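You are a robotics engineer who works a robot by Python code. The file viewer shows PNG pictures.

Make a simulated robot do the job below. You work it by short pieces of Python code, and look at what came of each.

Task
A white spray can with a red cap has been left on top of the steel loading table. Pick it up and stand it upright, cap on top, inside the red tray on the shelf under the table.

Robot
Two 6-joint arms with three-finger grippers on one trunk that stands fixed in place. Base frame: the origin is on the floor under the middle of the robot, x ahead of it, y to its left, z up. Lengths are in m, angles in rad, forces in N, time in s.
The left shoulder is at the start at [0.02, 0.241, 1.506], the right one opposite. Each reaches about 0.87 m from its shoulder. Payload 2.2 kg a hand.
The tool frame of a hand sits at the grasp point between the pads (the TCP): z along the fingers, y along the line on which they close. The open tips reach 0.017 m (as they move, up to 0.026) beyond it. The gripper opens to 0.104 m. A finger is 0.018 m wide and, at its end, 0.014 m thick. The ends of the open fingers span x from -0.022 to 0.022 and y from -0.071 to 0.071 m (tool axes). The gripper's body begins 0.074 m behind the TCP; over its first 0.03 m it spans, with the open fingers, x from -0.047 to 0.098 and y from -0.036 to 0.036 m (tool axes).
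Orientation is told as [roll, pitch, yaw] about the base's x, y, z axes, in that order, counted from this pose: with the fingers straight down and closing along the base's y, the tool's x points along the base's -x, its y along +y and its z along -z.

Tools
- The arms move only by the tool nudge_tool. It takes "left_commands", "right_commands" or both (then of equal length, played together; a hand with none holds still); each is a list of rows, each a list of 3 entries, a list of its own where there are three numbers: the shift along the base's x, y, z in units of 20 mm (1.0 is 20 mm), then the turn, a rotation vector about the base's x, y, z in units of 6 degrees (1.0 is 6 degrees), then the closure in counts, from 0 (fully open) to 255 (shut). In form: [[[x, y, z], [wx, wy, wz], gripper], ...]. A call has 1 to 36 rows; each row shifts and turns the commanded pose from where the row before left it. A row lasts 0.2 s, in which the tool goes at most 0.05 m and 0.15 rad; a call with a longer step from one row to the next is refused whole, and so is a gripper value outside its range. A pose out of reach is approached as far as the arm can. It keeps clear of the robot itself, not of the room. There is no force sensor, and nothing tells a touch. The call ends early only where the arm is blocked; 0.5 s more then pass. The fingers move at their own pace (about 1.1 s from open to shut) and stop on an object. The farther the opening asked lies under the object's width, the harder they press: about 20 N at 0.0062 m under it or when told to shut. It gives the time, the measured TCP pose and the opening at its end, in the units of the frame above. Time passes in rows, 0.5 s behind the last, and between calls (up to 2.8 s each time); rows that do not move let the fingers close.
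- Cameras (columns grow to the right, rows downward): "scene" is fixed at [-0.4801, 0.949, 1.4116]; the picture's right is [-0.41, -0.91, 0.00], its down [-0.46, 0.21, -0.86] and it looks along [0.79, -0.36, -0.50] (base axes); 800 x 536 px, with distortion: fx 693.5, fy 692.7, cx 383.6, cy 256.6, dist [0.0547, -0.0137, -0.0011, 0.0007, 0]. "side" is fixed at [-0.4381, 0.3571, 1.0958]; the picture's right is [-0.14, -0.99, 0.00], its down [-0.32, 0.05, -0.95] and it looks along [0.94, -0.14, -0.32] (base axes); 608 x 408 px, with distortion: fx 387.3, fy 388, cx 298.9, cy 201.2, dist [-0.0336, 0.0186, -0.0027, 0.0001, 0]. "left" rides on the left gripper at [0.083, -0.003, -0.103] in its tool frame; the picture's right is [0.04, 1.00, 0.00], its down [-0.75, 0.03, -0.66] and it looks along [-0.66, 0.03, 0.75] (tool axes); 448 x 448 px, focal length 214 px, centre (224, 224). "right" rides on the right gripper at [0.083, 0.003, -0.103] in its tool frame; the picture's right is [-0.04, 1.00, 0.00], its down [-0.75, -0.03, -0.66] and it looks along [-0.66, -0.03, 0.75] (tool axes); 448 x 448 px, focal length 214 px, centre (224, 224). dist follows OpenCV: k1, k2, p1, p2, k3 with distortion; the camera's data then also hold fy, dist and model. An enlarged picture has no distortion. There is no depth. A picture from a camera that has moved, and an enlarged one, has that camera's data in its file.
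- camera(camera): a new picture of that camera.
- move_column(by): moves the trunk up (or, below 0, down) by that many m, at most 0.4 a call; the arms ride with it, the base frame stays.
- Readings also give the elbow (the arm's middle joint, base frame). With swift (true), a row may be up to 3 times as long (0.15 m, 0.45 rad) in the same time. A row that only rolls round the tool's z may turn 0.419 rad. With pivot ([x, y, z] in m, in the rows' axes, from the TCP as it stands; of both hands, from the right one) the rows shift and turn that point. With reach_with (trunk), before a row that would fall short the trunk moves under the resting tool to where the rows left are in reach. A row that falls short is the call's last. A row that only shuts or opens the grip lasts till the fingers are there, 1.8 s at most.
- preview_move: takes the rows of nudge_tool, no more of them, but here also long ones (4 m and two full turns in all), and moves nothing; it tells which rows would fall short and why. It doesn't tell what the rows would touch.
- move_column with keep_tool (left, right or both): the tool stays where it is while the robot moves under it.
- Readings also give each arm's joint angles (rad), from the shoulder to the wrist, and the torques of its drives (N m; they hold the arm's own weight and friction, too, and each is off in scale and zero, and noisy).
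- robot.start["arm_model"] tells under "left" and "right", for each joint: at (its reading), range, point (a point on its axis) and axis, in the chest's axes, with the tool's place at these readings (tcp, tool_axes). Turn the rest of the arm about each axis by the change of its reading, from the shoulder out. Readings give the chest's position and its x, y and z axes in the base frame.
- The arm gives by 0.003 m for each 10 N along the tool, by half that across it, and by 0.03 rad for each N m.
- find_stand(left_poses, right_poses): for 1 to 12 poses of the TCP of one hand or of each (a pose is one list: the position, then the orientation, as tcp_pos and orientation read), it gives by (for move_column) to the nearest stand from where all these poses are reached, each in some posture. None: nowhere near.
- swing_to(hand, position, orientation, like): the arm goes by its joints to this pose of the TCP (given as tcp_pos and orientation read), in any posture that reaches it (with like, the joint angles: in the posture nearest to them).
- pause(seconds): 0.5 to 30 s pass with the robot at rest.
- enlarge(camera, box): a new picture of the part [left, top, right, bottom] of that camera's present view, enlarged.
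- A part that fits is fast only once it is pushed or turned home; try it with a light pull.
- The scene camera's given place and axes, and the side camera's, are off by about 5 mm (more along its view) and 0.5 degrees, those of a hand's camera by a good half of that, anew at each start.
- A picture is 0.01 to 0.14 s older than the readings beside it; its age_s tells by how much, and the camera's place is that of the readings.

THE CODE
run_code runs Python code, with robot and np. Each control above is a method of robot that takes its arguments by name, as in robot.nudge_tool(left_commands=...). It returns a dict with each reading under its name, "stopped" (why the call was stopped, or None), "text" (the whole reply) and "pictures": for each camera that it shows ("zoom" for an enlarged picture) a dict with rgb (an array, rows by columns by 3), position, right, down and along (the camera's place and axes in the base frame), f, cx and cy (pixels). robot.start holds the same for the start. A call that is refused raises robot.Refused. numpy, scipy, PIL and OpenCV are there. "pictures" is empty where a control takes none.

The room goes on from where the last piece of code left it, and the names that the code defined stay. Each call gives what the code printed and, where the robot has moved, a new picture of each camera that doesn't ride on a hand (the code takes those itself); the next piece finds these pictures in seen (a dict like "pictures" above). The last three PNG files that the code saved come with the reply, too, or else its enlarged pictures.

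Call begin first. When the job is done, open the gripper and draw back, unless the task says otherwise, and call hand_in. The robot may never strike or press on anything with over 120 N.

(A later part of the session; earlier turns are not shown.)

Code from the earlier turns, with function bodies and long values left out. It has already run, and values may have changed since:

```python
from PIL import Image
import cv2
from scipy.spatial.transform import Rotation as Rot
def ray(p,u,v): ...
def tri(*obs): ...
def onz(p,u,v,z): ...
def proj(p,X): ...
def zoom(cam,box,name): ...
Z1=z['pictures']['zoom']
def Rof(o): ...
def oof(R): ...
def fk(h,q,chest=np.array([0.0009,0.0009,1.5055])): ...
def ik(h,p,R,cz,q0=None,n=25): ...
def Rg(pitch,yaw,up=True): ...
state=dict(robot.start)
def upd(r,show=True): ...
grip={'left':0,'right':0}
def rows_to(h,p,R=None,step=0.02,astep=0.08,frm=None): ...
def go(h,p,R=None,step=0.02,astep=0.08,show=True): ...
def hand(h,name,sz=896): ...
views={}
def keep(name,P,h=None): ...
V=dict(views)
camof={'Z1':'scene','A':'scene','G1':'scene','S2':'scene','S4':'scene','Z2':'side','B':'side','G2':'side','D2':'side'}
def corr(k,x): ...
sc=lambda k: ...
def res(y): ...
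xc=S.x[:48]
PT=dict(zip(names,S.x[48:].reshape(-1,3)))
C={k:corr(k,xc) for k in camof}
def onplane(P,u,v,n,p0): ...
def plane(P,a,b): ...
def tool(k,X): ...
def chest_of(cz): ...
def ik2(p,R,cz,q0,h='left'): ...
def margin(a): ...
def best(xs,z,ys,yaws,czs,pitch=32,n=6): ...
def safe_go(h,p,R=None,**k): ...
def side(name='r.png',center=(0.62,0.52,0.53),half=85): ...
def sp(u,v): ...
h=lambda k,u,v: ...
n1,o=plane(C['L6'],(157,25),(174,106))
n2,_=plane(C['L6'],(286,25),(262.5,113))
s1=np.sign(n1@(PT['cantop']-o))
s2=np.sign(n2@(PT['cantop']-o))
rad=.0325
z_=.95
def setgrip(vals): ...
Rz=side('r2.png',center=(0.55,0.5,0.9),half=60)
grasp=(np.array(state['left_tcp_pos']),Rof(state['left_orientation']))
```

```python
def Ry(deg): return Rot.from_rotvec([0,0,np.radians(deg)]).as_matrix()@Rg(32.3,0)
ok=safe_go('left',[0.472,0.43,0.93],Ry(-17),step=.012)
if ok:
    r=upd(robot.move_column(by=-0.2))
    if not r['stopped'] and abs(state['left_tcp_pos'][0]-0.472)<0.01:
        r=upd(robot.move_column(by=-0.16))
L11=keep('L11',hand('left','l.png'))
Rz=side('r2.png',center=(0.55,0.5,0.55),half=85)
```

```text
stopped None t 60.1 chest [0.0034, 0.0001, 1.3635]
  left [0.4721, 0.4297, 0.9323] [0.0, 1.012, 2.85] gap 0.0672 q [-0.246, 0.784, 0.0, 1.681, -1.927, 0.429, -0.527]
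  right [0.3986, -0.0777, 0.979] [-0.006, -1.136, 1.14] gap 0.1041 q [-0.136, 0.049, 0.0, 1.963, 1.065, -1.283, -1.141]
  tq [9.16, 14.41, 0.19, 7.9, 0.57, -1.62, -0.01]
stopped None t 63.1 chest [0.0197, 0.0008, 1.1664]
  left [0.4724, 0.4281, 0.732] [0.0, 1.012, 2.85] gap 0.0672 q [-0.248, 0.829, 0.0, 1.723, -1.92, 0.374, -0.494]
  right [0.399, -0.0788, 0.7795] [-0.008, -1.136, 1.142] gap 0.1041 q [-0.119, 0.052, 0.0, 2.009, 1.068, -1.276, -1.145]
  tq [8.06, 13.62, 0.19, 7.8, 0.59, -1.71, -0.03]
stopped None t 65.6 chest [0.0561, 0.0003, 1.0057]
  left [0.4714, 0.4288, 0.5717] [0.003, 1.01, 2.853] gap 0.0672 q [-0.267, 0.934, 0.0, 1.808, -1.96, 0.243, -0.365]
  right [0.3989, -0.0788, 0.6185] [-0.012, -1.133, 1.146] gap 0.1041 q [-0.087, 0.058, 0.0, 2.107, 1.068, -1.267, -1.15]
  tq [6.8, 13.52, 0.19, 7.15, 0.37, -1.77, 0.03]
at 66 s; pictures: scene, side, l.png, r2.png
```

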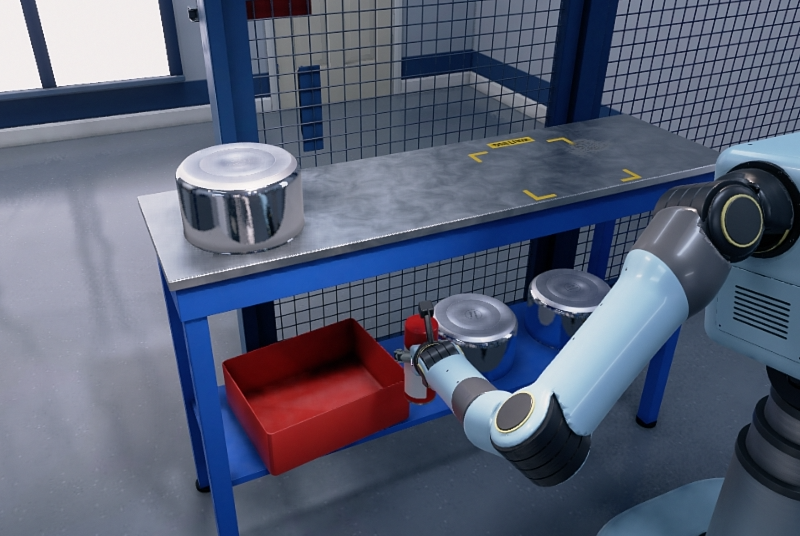

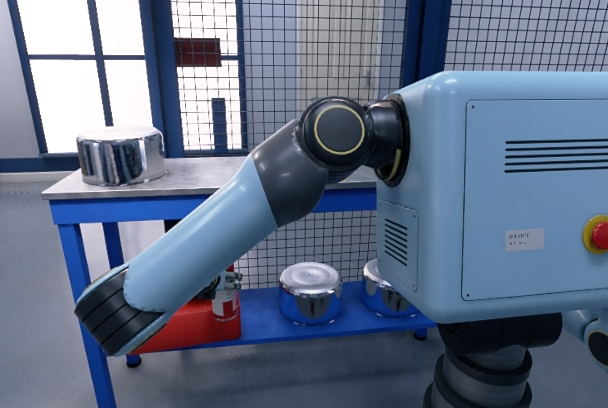

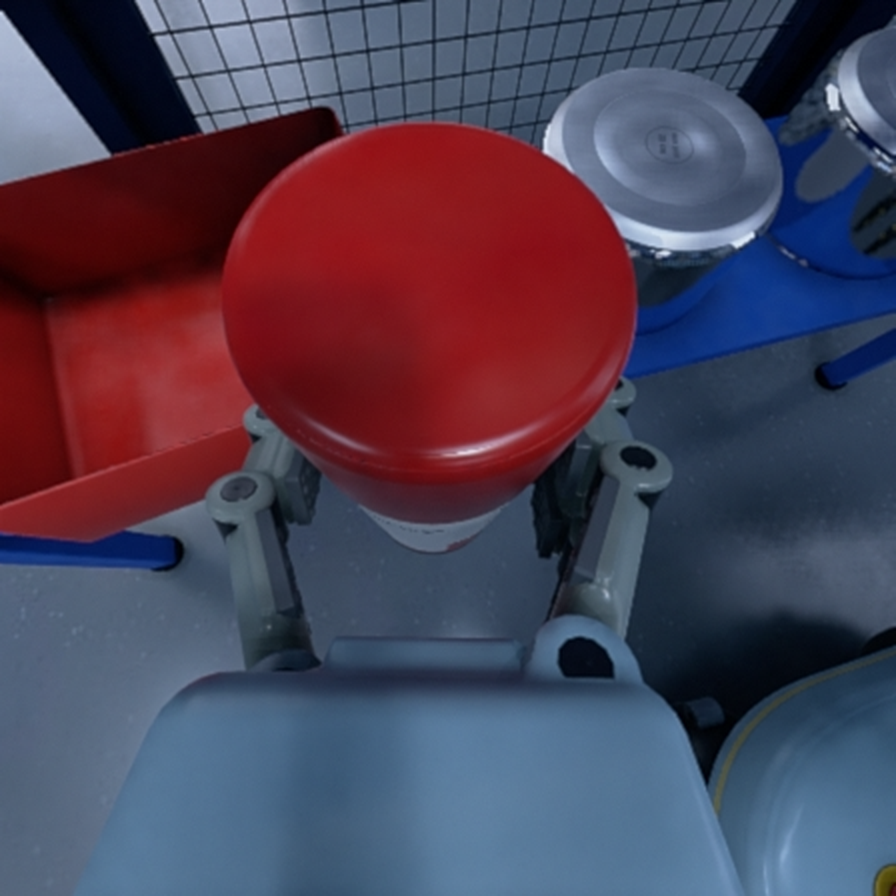

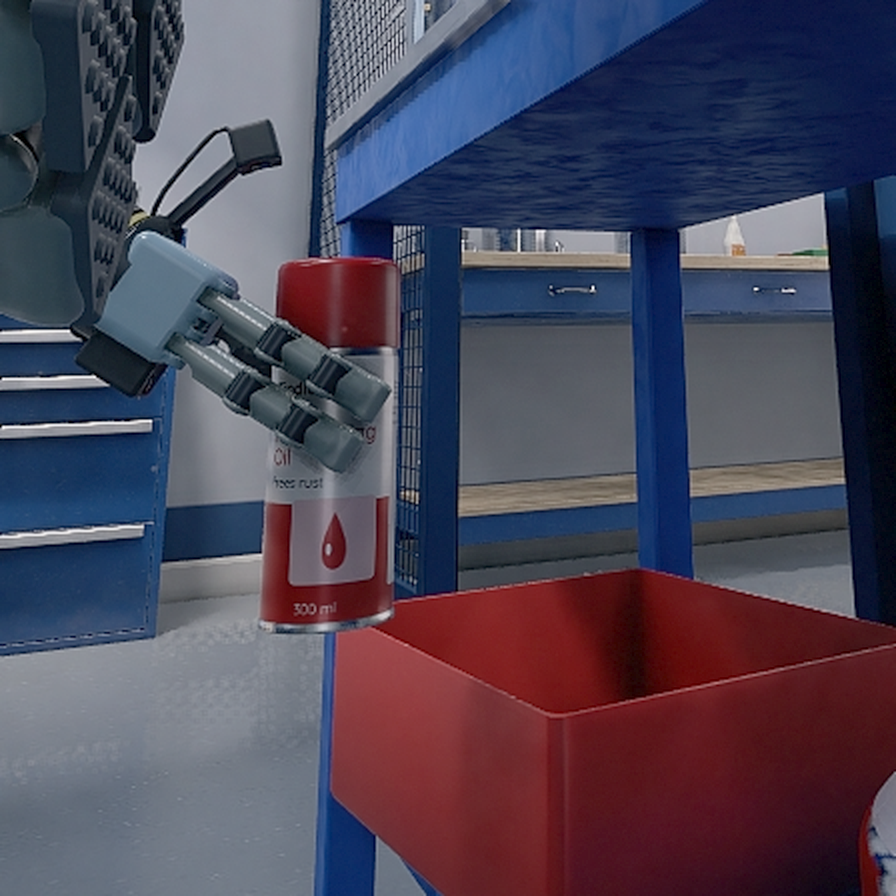

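```python
ok=safe_go('left',[0.52,0.46,0.547],Ry(-14),step=.012)
if ok: ok=safe_go('left',[0.565,0.485,0.547],Ry(-10),step=.008)
if ok: r=upd(robot.move_column(by=-0.075,keep_tool='left'))
Rz=side('r2.png',center=(0.58,0.5,0.56),half=75)
```

```text
stopped None t 67.3 chest [0.0561, 0.0003, 1.0056]
  left [0.5215, 0.462, 0.5484] [0.005, 1.009, 2.902] gap 0.0672 q [-0.037, 0.789, 0.0, 1.576, -1.778, 0.384, -0.67]
  right [0.3985, -0.0788, 0.6193] [-0.01, -1.133, 1.145] gap 0.1041 q [-0.087, 0.058, 0.0, 2.105, 1.068, -1.267, -1.15]
  tq [8.17, 15.66, 0.11, 8.18, 0.57, -1.57, 0.06]
stopped None t 69.2 chest [0.0561, 0.0003, 1.0056]
  left [0.5629, 0.4818, 0.5459] [0.002, 1.01, 2.961] gap 0.0672 q [0.129, 0.716, 0.0, 1.431, -1.852, 0.449, -0.665]
  right [0.3985, -0.0788, 0.6192] [-0.006, -1.133, 1.142] gap 0.1041 q [-0.087, 0.058, 0.0, 2.105, 1.068, -1.267, -1.15]
  tq [9.96, 15.85, 0.14, 8.92, 0.62, -1.52, 0.03]
stopped None t 71.1 chest [0.0779, 0.0006, 0.9331]
  left [0.563, 0.4821, 0.5457] [0.002, 1.01, 2.962] gap 0.0672 q [0.047, 0.976, 0.0, 1.707, -2.039, 0.387, -0.178]
  right [0.3989, -0.0796, 0.5443] [-0.005, -1.132, 1.14] gap 0.1041 q [-0.063, 0.063, 0.0, 2.155, 1.075, -1.257, -1.159]
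  tq [9.91, 16.26, 0.15, 6.6, 0.34, -1.87, -0.02]
at 71 s; pictures: scene, side, r2.png
```

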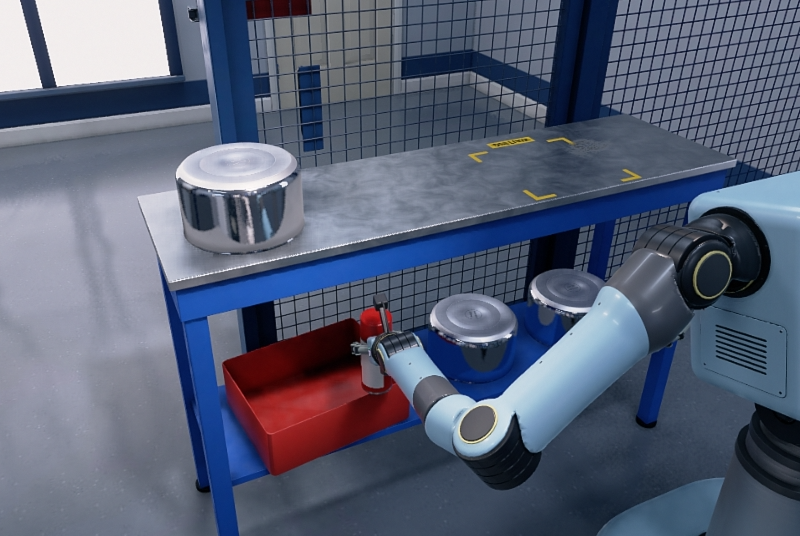

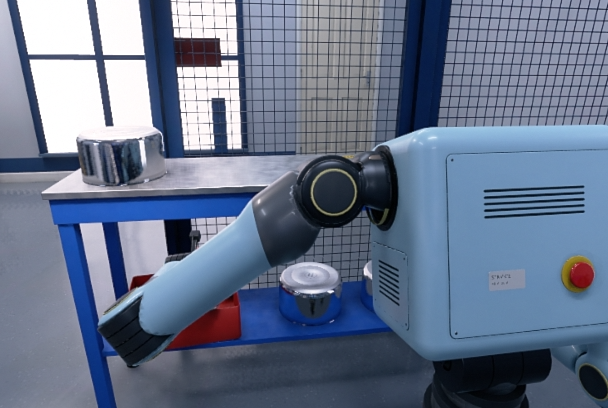

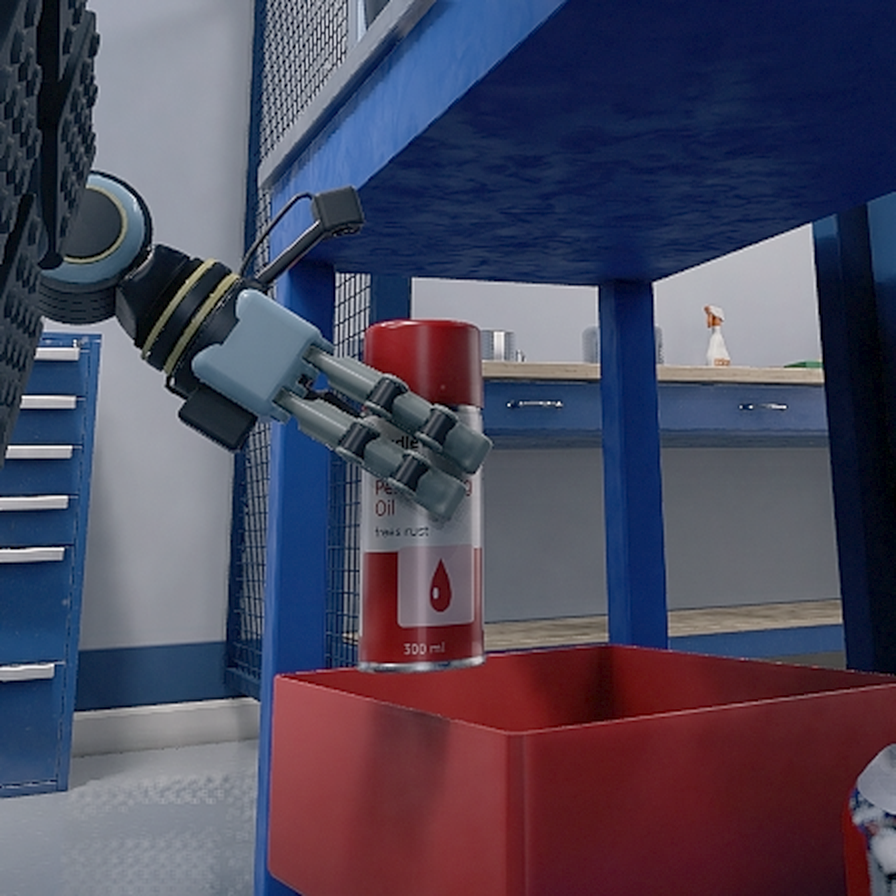

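```python
ok=safe_go('left',[0.615,0.505,0.539],Ry(-8),step=.008)
if ok: ok=safe_go('left',[0.65,0.518,0.52],Ry(-6),step=.008)
if ok:
    r=upd(robot.move_column(by=-0.07,keep_tool='left')); ok=not r['stopped']
if ok: ok=safe_go('left',[0.722,0.545,0.462],Ry(-1),step=.008)
L12=keep('L12',hand('left','l.png'))
Rz=side('r2.png',center=(0.66,0.53,0.47),half=65)
S12=zoom('scene',[210,280,430,480],'g1.png')
```

```text
stopped None t 73.1 chest [0.078, 0.0006, 0.933]
  left [0.6174, 0.5054, 0.541] [0.0, 1.003, 3.002] gap 0.0672 q [0.295, 0.82, 0.0, 1.501, -2.005, 0.543, -0.375]
  right [0.3988, -0.0795, 0.5438] [-0.003, -1.131, 1.137] gap 0.1041 q [-0.063, 0.063, 0.0, 2.155, 1.073, -1.257, -1.159]
  tq [11.28, 16.89, 0.21, 8.36, 0.46, -1.82, 0.03]
stopped None t 74.8 chest [0.0779, 0.0006, 0.9331]
  left [0.6485, 0.5183, 0.5173] [-0.004, 1.003, 3.031] gap 0.0672 q [0.442, 0.712, 0.0, 1.314, -2.002, 0.571, -0.524]
  right [0.3988, -0.0795, 0.5438] [0.0, -1.133, 1.138] gap 0.1041 q [-0.063, 0.063, 0.0, 2.155, 1.073, -1.257, -1.159]
  tq [13.44, 16.72, -0.02, 8.89, 0.77, -1.77, -0.04]
stopped None t 76.6 chest [0.1024, -0.0003, 0.861]
  left [0.6488, 0.5187, 0.5201] [0.0, 1.013, 3.036] gap 0.0672 q [0.408, 0.929, 0.0, 1.58, -2.056, 0.572, -0.185]
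  right [0.3988, -0.0781, 0.4752] [-0.004, -1.132, 1.141] gap 0.1041 q [-0.037, 0.068, 0.0, 2.22, 1.079, -1.244, -1.168]
  tq [12.38, 17.18, 0.17, 6.87, 0.3, -1.83, 0.02]
stopped None t 80.1 chest [0.1025, -0.0003, 0.861]
  left [0.7195, 0.5461, 0.4614] [0.002, 1.001, 3.123] gap 0.0672 q [0.745, 0.654, 0.0, 1.131, -2.112, 0.609, -0.503]
  right [0.3988, -0.0795, 0.4755] [-0.003, -1.133, 1.138] gap 0.1041 q [-0.037, 0.068, 0.0, 2.218, 1.079, -1.244, -1.168]
  tq [16.61, 15.68, 0.18, 9.4, 0.76, -1.63, 0.02]
at 80 s; pictures: scene, side, l.png, r2.png, g1.png
```

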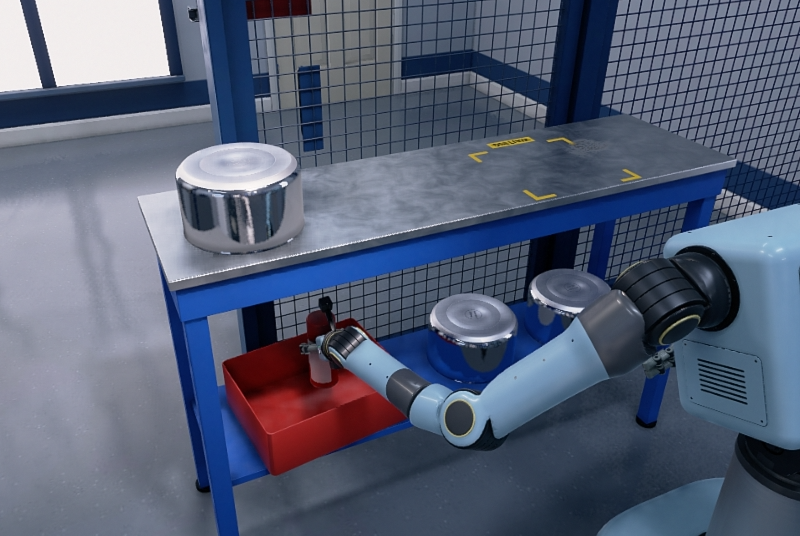

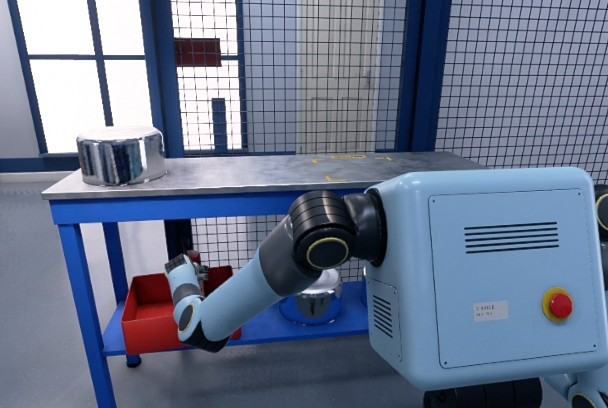

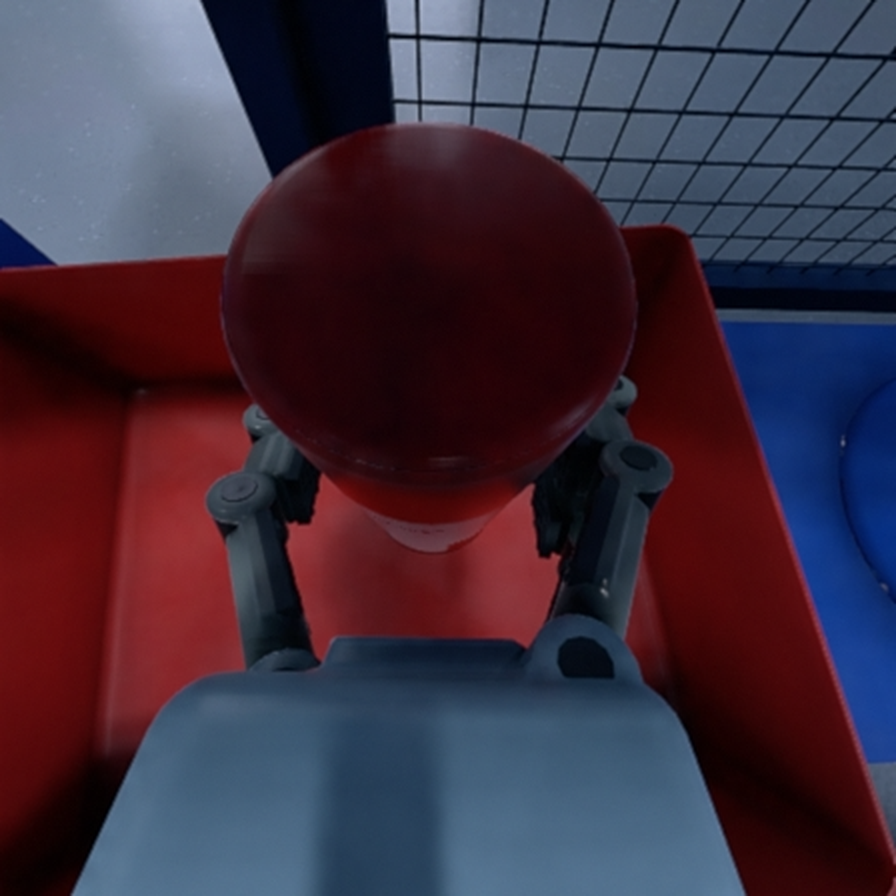

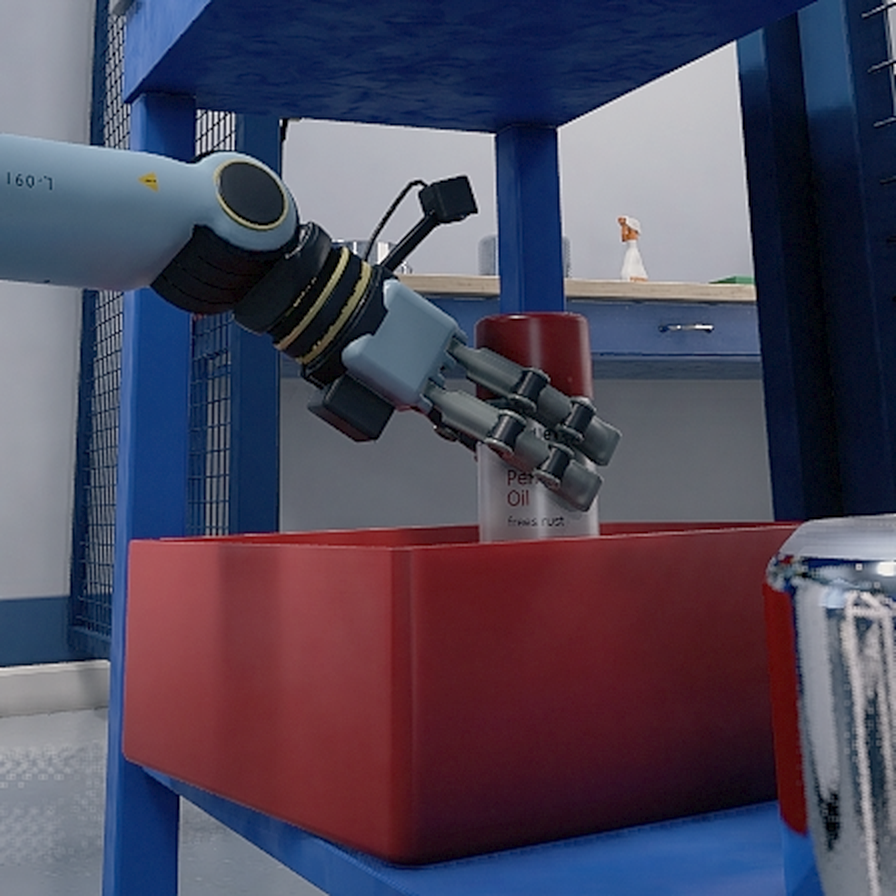

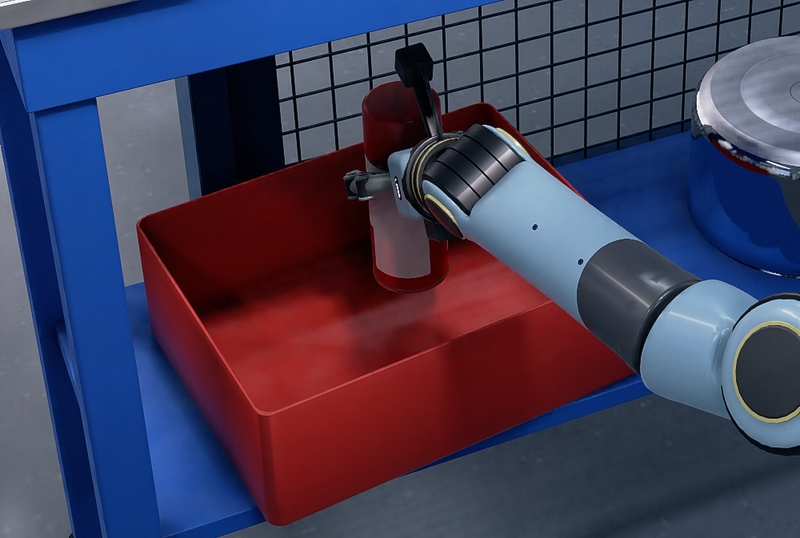

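```python
ok=safe_go('left',[0.722,0.546,0.424],Ry(-1),step=.005)
def stepdown(d=0.002):
    r=upd(robot.nudge_tool(left_commands=[[[0,0,-d/0.02],[0,0,0],grip['left']]]),False)
    tq=np.array([r['left_joint torques']]+[upd(robot.pause(seconds=0.5),False)['left_joint torques'] for _ in range(2)]).mean(0)
    print(r['stopped'],state['left_tcp_pos'],state['left_orientation'],tq.round(2));return tq
for i in range(4): stepdown()
S13=zoom('scene',[270,330,380,430],'g1.png')
Rz=side('r2.png',center=(0.66,0.53,0.47),half=65)
```

```text
stopped None t 82.2 chest [0.1025, -0.0003, 0.861]
  left [0.7231, 0.5447, 0.4232] [-0.001, 1.002, 3.13] gap 0.0672 q [0.782, 0.599, 0.0, 0.99, -2.037, 0.545, -0.663]
  right [0.3987, -0.0795, 0.4755] [-0.003, -1.132, 1.138] gap 0.1041 q [-0.037, 0.068, 0.0, 2.218, 1.079, -1.244, -1.168]
  tq [16.26, 15.16, -0.01, 10.11, 0.69, -1.44, 0.05]
None [0.7239, 0.5458, 0.421] [-0.001, 1.002, 3.13] [16.59 15.02  0.17 10.01  0.83 -1.47  0.05]
None [0.7237, 0.5455, 0.4181] [-0.001, 1.002, 3.133] [16.59 14.88  0.08 10.03  0.78 -1.49  0.03]
None [0.7236, 0.5445, 0.4171] [-0.001, 1.002, 3.133] [16.68 15.1   0.19  9.84  0.84 -1.46  0.03]
None [0.7237, 0.5442, 0.4141] [-0.001, 1.002, 3.131] [16.71 15.21  0.04  9.9   0.85 -1.5   0.04]
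at 88 s; pictures: scene, side, g1.png, r2.png
```

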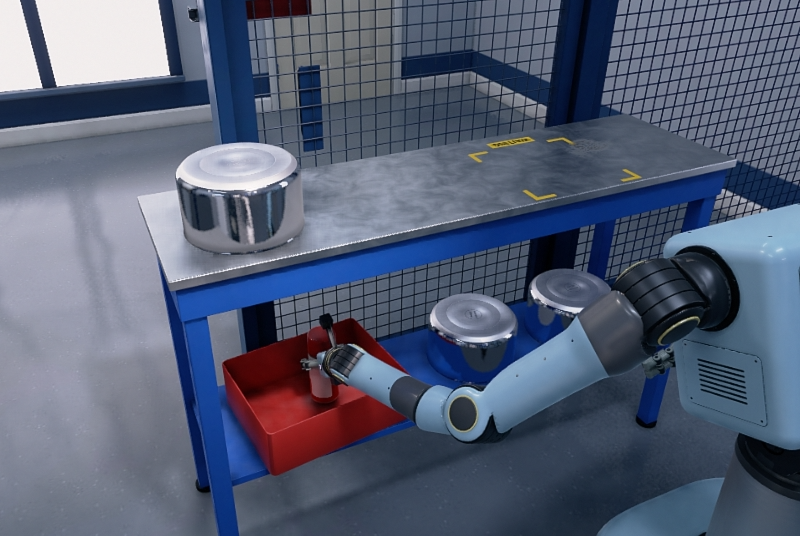

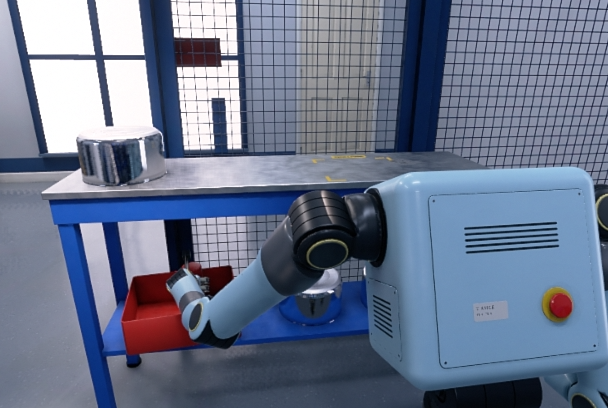

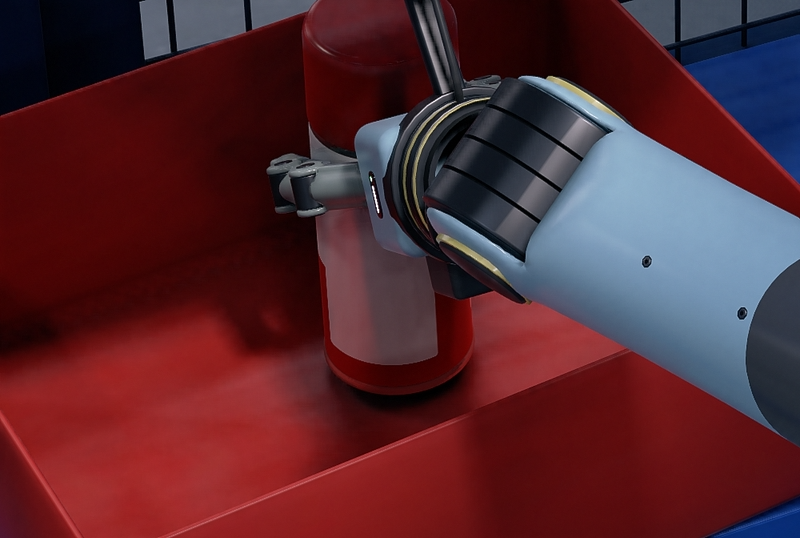

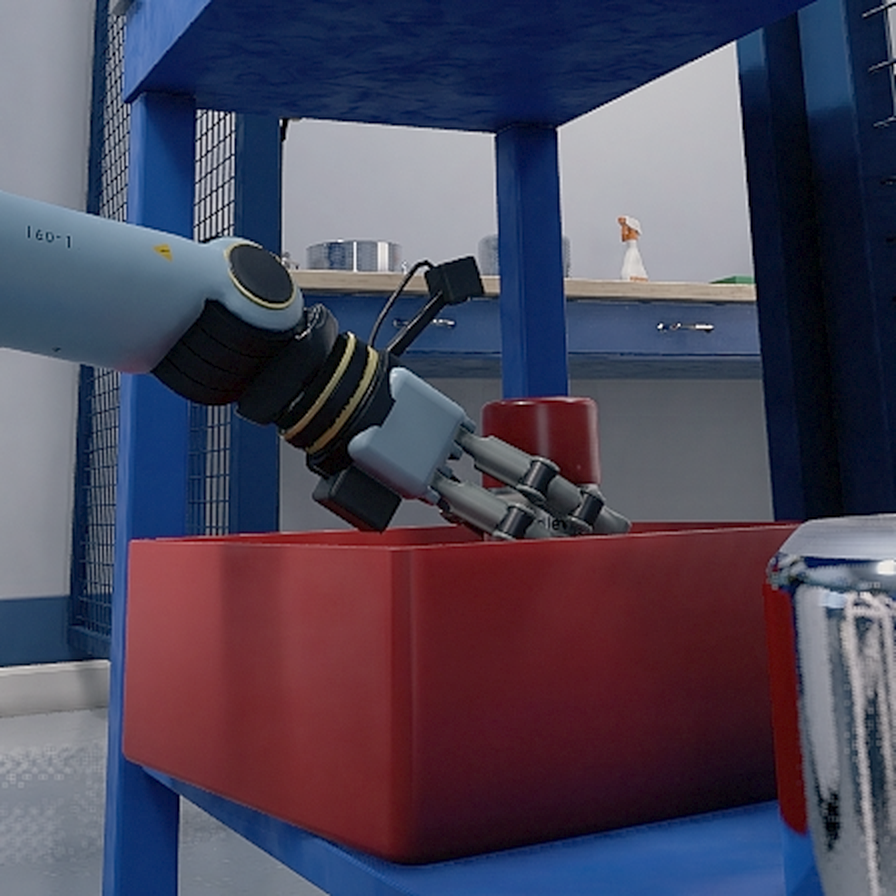

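```python
for i in range(6):
    tq=stepdown(0.0015)
    if tq[5]>-1.2 or tq[0]<15.0: print('touch');break
S13=zoom('scene',[270,330,380,430],'g1.png')
L13=keep('L13',hand('left','l.png'))
```

```text
None [0.722, 0.5457, 0.4145] [-0.001, 1.002, 3.133] [16.65 14.42  0.14  9.99  0.78 -1.49  0.05]
None [0.7227, 0.5449, 0.4122] [-0.001, 1.002, 3.133] [16.64 14.83  0.24  9.98  0.8  -1.46  0.05]
None [0.7231, 0.5432, 0.4097] [-0.001, 1.002, 3.133] [16.68 14.53  0.13  9.9   0.81 -1.43  0.05]
None [0.7228, 0.5449, 0.4086] [-0.001, 1.002, 3.133] [16.78 14.42  0.1   9.83  0.84 -1.45  0.04]
None [0.7226, 0.5457, 0.4064] [-0.003, 1.002, 3.129] [16.12 14.14  0.09  9.39  0.8  -1.24  0.06]
None [0.7226, 0.5457, 0.4063] [-0.007, 1.003, 3.128] [14.4  13.34  0.12  7.87  0.63 -0.97  0.05]
touch
at 98 s; pictures: scene, side, g1.png, l.png
```

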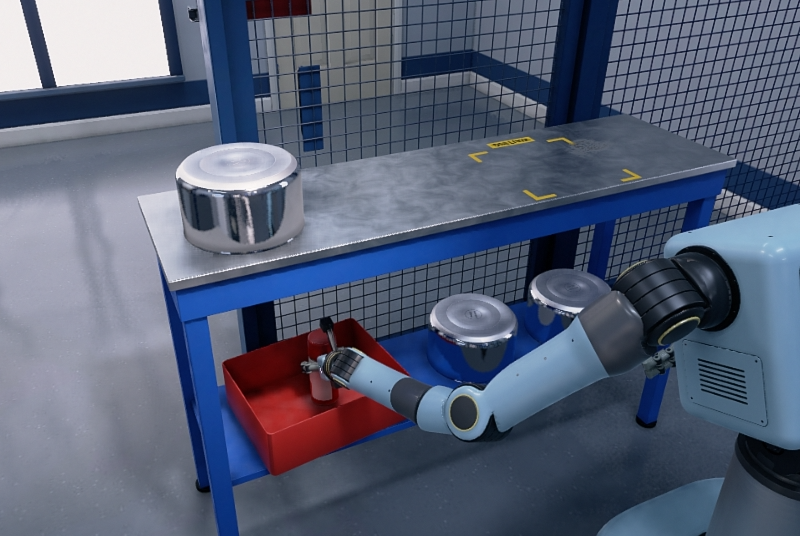

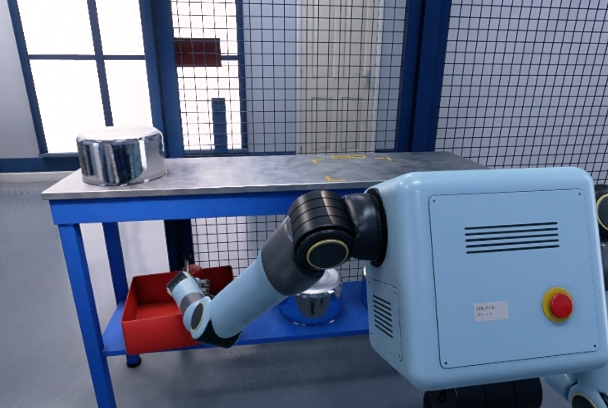

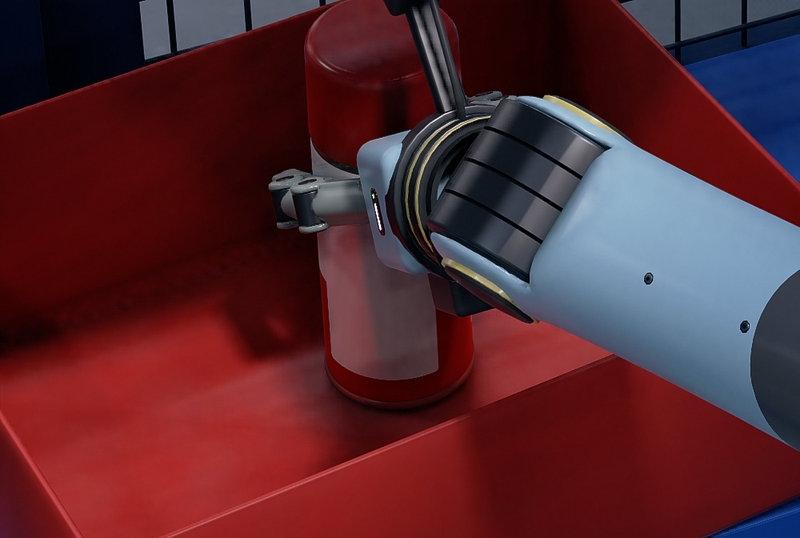

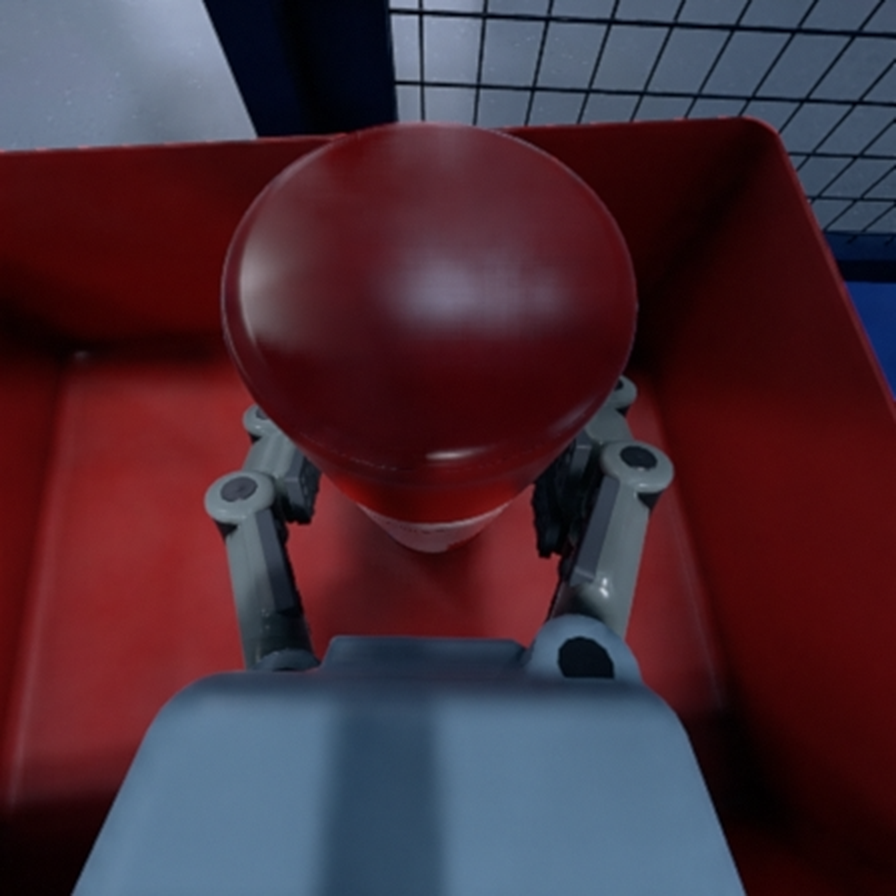

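```python
setgrip([110,98,88,76,60,40,20,0,0,0])
L14=keep('L14',hand('left','l.png'))
Rz=side('r2.png',center=(0.66,0.53,0.47),half=65)
```

```text
stopped None t 100.6 chest [0.1023, -0.0005, 0.861]
  left [0.7228, 0.546, 0.405] [0.001, 1.009, 3.133] gap 0.1035 q [0.794, 0.578, 0.0, 0.922, -1.963, 0.51, -0.768]
  right [0.3986, -0.0796, 0.4756] [-0.002, -1.134, 1.139] gap 0.1041 q [-0.037, 0.068, 0.0, 2.218, 1.079, -1.244, -1.168]
  tq [15.23, 14.05, 0.19, 8.32, 0.66, -1.01, 0.07]
at 101 s; pictures: scene, side, l.png, r2.png
```

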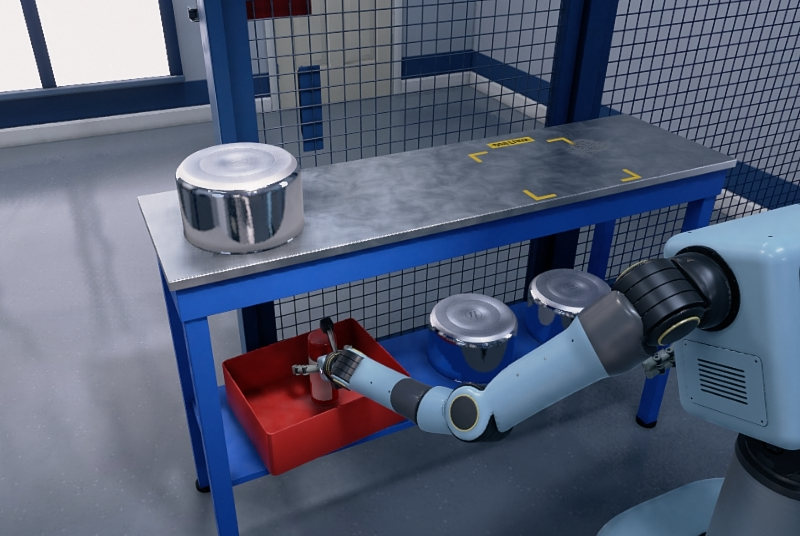

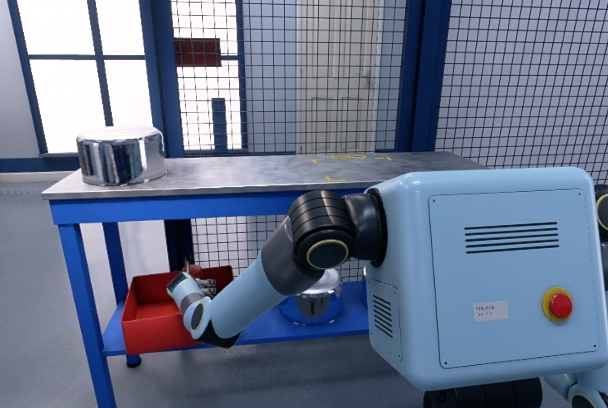

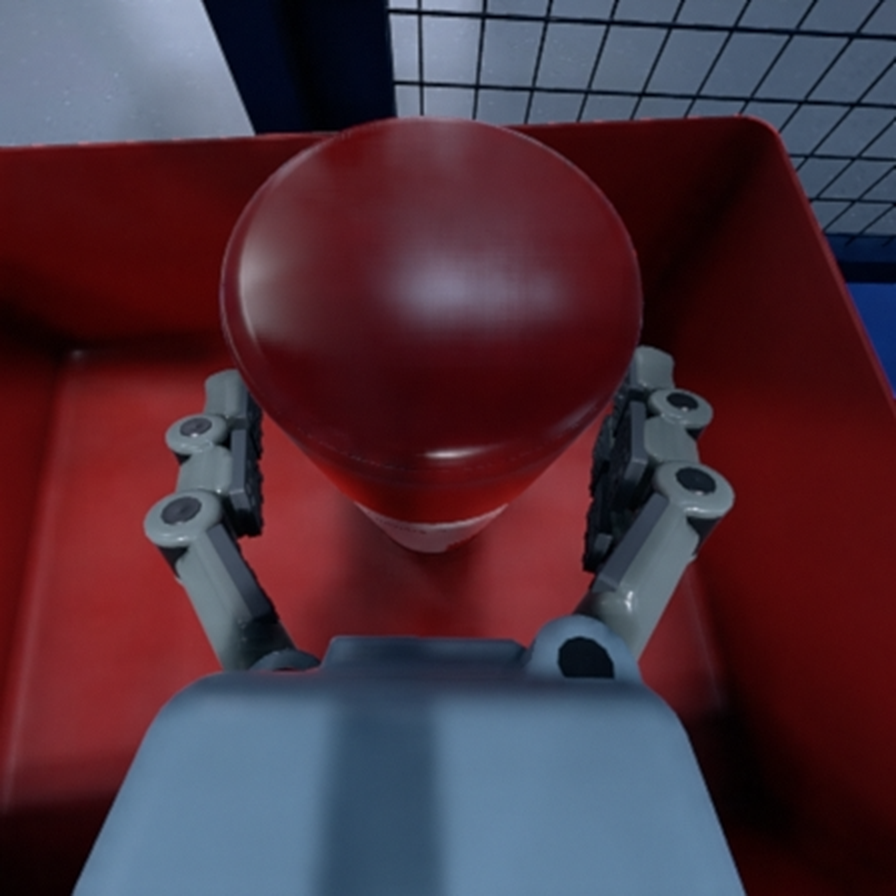

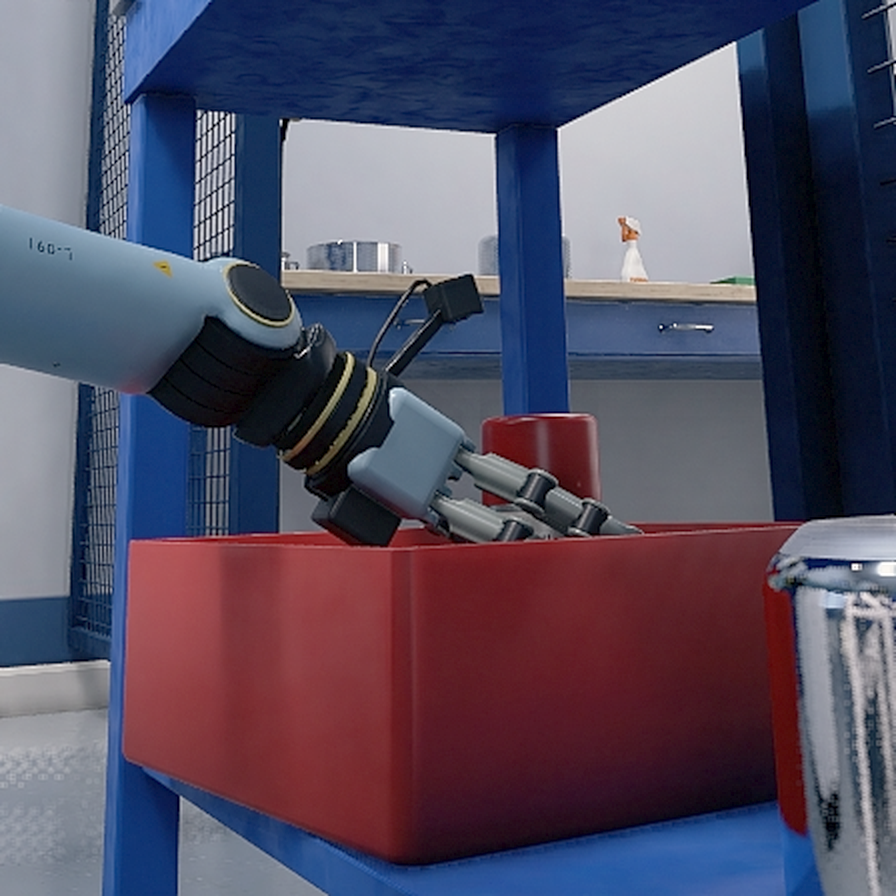

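```python
ok=safe_go('left',[0.705,0.546,0.445],Ry(-1),step=.006)
if ok: ok=safe_go('left',[0.645,0.543,0.505],Ry(-2),step=.008)
Rz=side('r1.png',center=(0.66,0.53,0.47),half=65)
if ok:
    r=upd(robot.move_column(by=0.065,keep_tool='left'));ok=not r['stopped']
if ok: ok=safe_go('left',[0.57,0.49,0.525],Ry(-10),step=.012)
if ok:
    r=upd(robot.move_column(by=0.08,keep_tool='left'));ok=not r['stopped']
if ok: ok=safe_go('left',[0.465,0.43,0.545],Ry(-17),step=.015)
L15=keep('L15',hand('left','l.png'))
S15=zoom('scene',[210,280,430,480],'g1.png')
```

```text
stopped None t 102.8 chest [0.1023, -0.0005, 0.861]
  left [0.7059, 0.5454, 0.4457] [-0.001, 1.006, 3.125] gap 0.1035 q [0.691, 0.661, 0.0, 1.148, -2.073, 0.569, -0.524]
  right [0.3986, -0.0796, 0.4755] [-0.002, -1.134, 1.141] gap 0.1041 q [-0.037, 0.068, 0.0, 2.218, 1.079, -1.244, -1.168]
  tq [13.8, 14.68, -0.13, 7.99, 0.65, -1.25, 0.03]
stopped None t 105.3 chest [0.1023, -0.0005, 0.861]
  left [0.6458, 0.5418, 0.5059] [-0.002, 1.007, 3.099] gap 0.1035 q [0.401, 0.925, 0.0, 1.531, -2.1, 0.539, -0.141]
  right [0.3986, -0.0796, 0.4755] [-0.002, -1.134, 1.141] gap 0.1041 q [-0.037, 0.068, 0.0, 2.218, 1.079, -1.244, -1.169]
  tq [10.13, 17.72, 0.14, 6.17, 0.24, -1.46, 0.07]
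stopped None t 107.0 chest [0.0813, 0.0006, 0.9253]
  left [0.6459, 0.542, 0.5057] [-0.001, 1.005, 3.101] gap 0.1035 q [0.442, 0.731, 0.0, 1.283, -2.014, 0.524, -0.476]
  right [0.399, -0.0789, 0.5386] [0.001, -1.14, 1.133] gap 0.1041 q [-0.061, 0.07, 0.0, 2.166, 1.087, -1.251, -1.155]
  tq [11.52, 16.23, -0.01, 7.95, 0.4, -1.12, 0.06]
stopped None t 108.9 chest [0.0813, 0.0006, 0.9254]
  left [0.5681, 0.4909, 0.5249] [-0.008, 1.009, 2.966] gap 0.1035 q [0.082, 0.935, 0.0, 1.653, -2.0, 0.391, -0.264]
  right [0.3991, -0.0789, 0.5389] [0.0, -1.141, 1.139] gap 0.1041 q [-0.061, 0.07, 0.0, 2.166, 1.087, -1.251, -1.157]
  tq [8.48, 15.98, 0.11, 5.43, 0.3, -1.28, 0.01]
stopped None t 110.8 chest [0.0559, -0.0001, 1.0034]
  left [0.5695, 0.4904, 0.5234] [-0.006, 1.01, 2.964] gap 0.1035 q [0.175, 0.677, 0.0, 1.335, -1.775, 0.447, -0.798]
  right [0.3984, -0.0799, 0.6183] [-0.005, -1.14, 1.142] gap 0.1041 q [-0.086, 0.063, 0.0, 2.114, 1.075, -1.269, -1.143]
  tq [9.15, 15.01, 0.16, 7.58, 0.5, -0.95, 0.12]
stopped None t 113.2 chest [0.0559, -0.0, 1.0034]
  left [0.4649, 0.4299, 0.5462] [-0.002, 1.008, 2.844] gap 0.1035 q [-0.251, 0.867, 0.0, 1.752, -1.815, 0.251, -0.585]
  right [0.3984, -0.0798, 0.6186] [-0.007, -1.136, 1.144] gap 0.1041 q [-0.086, 0.061, 0.0, 2.114, 1.075, -1.269, -1.143]
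  tq [5.24, 13.18, -0.06, 6.34, 0.39, -1.07, 0.01]
at 113 s; pictures: scene, side, r1.png, l.png, g1.png
```

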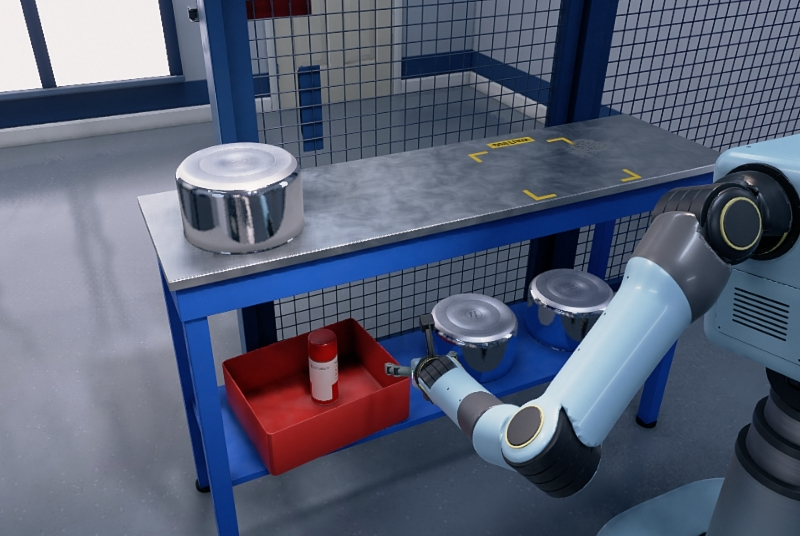

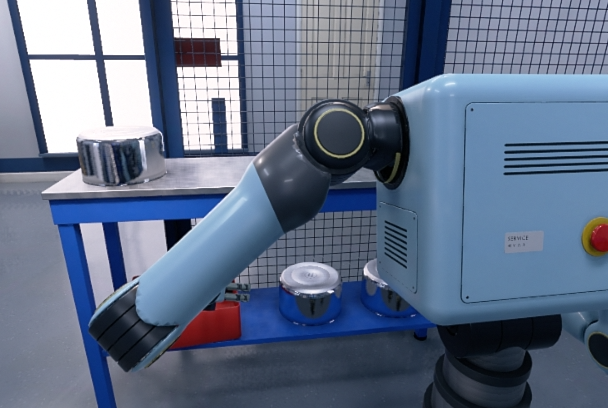

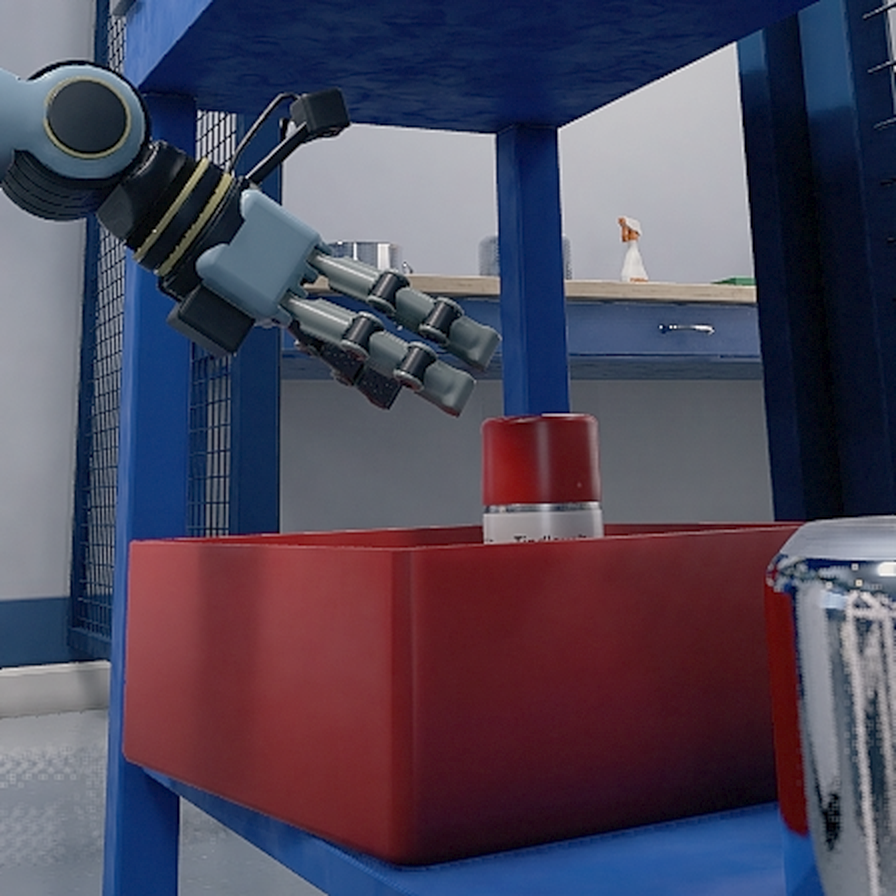

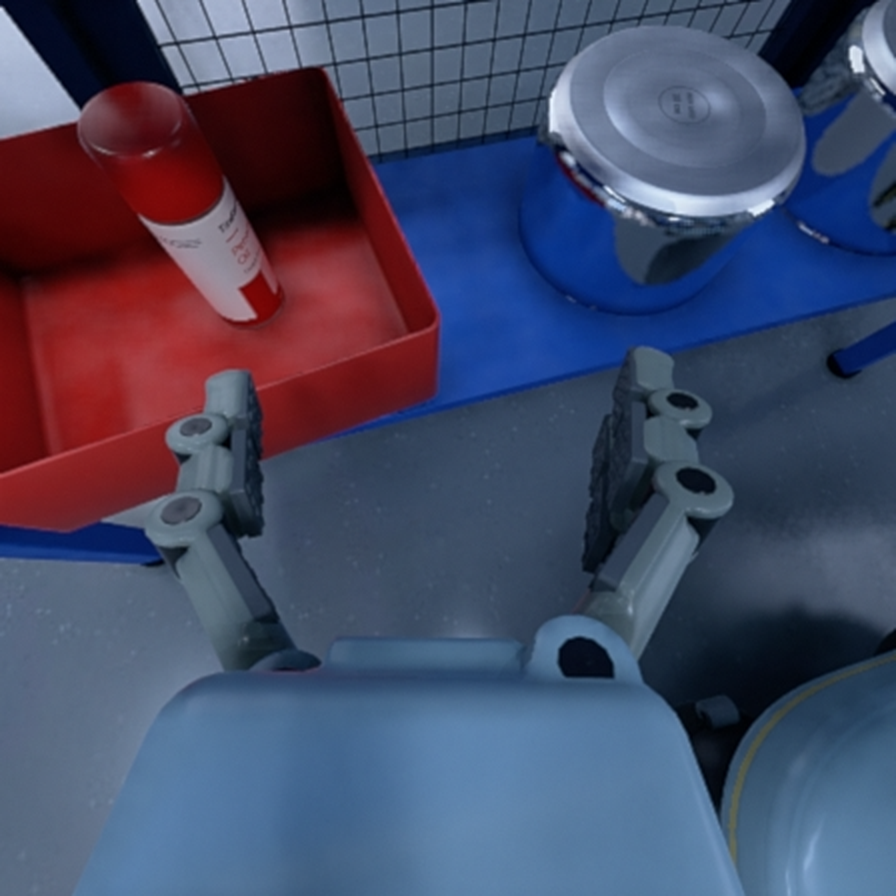

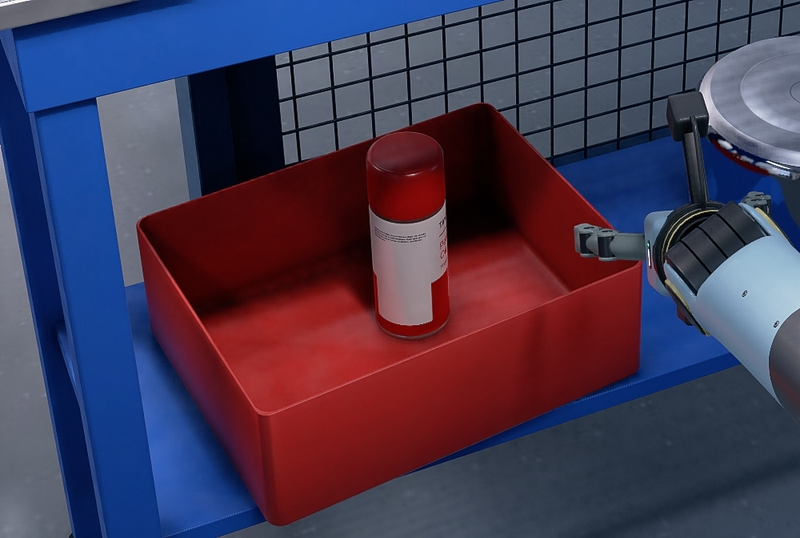

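```python
r=upd(robot.move_column(by=0.2))
if not r['stopped']: r=upd(robot.move_column(by=0.28))
upd(robot.pause(seconds=2),False)
F1=zoom('scene',[120,100,460,500],'f1.png');F2=zoom('side',[30,100,300,400],'f2.png')
d=np.abs(cv2.GaussianBlur(F1['rgb'],(5,5),0).astype(int)-cv2.GaussianBlur(Z1['rgb'],(5,5),0).astype(int)).max(2)
Image.fromarray(np.clip(d*4,0,255).astype('uint8')).save('diff.png')
```

```text
stopped None t 116.2 chest [0.0165, -0.0005, 1.2041]
  left [0.4649, 0.4312, 0.7455] [-0.002, 1.008, 2.844] gap 0.1035 q [-0.244, 0.763, 0.0, 1.646, -1.822, 0.384, -0.668]
  right [0.3996, -0.0797, 0.8178] [0.001, -1.139, 1.139] gap 0.1041 q [-0.124, 0.056, 0.0, 1.997, 1.077, -1.278, -1.141]
  tq [5.97, 13.92, 0.26, 7.45, 0.41, -1.16, 0.09]
stopped None t 120.2 chest [0.0001, 0.0005, 1.4848]
  left [0.466, 0.4311, 1.0252] [0.0, 1.008, 2.846] gap 0.1035 q [-0.244, 0.733, 0.0, 1.607, -1.833, 0.424, -0.686]
  right [0.4, -0.079, 1.0987] [-0.001, -1.14, 1.136] gap 0.1041 q [-0.136, 0.051, 0.0, 1.951, 1.073, -1.279, -1.145]
  tq [6.56, 13.77, 0.17, 7.54, 0.46, -1.14, 0.11]
at 122 s; pictures: scene, side, f1.png, f2.png, diff.png
```

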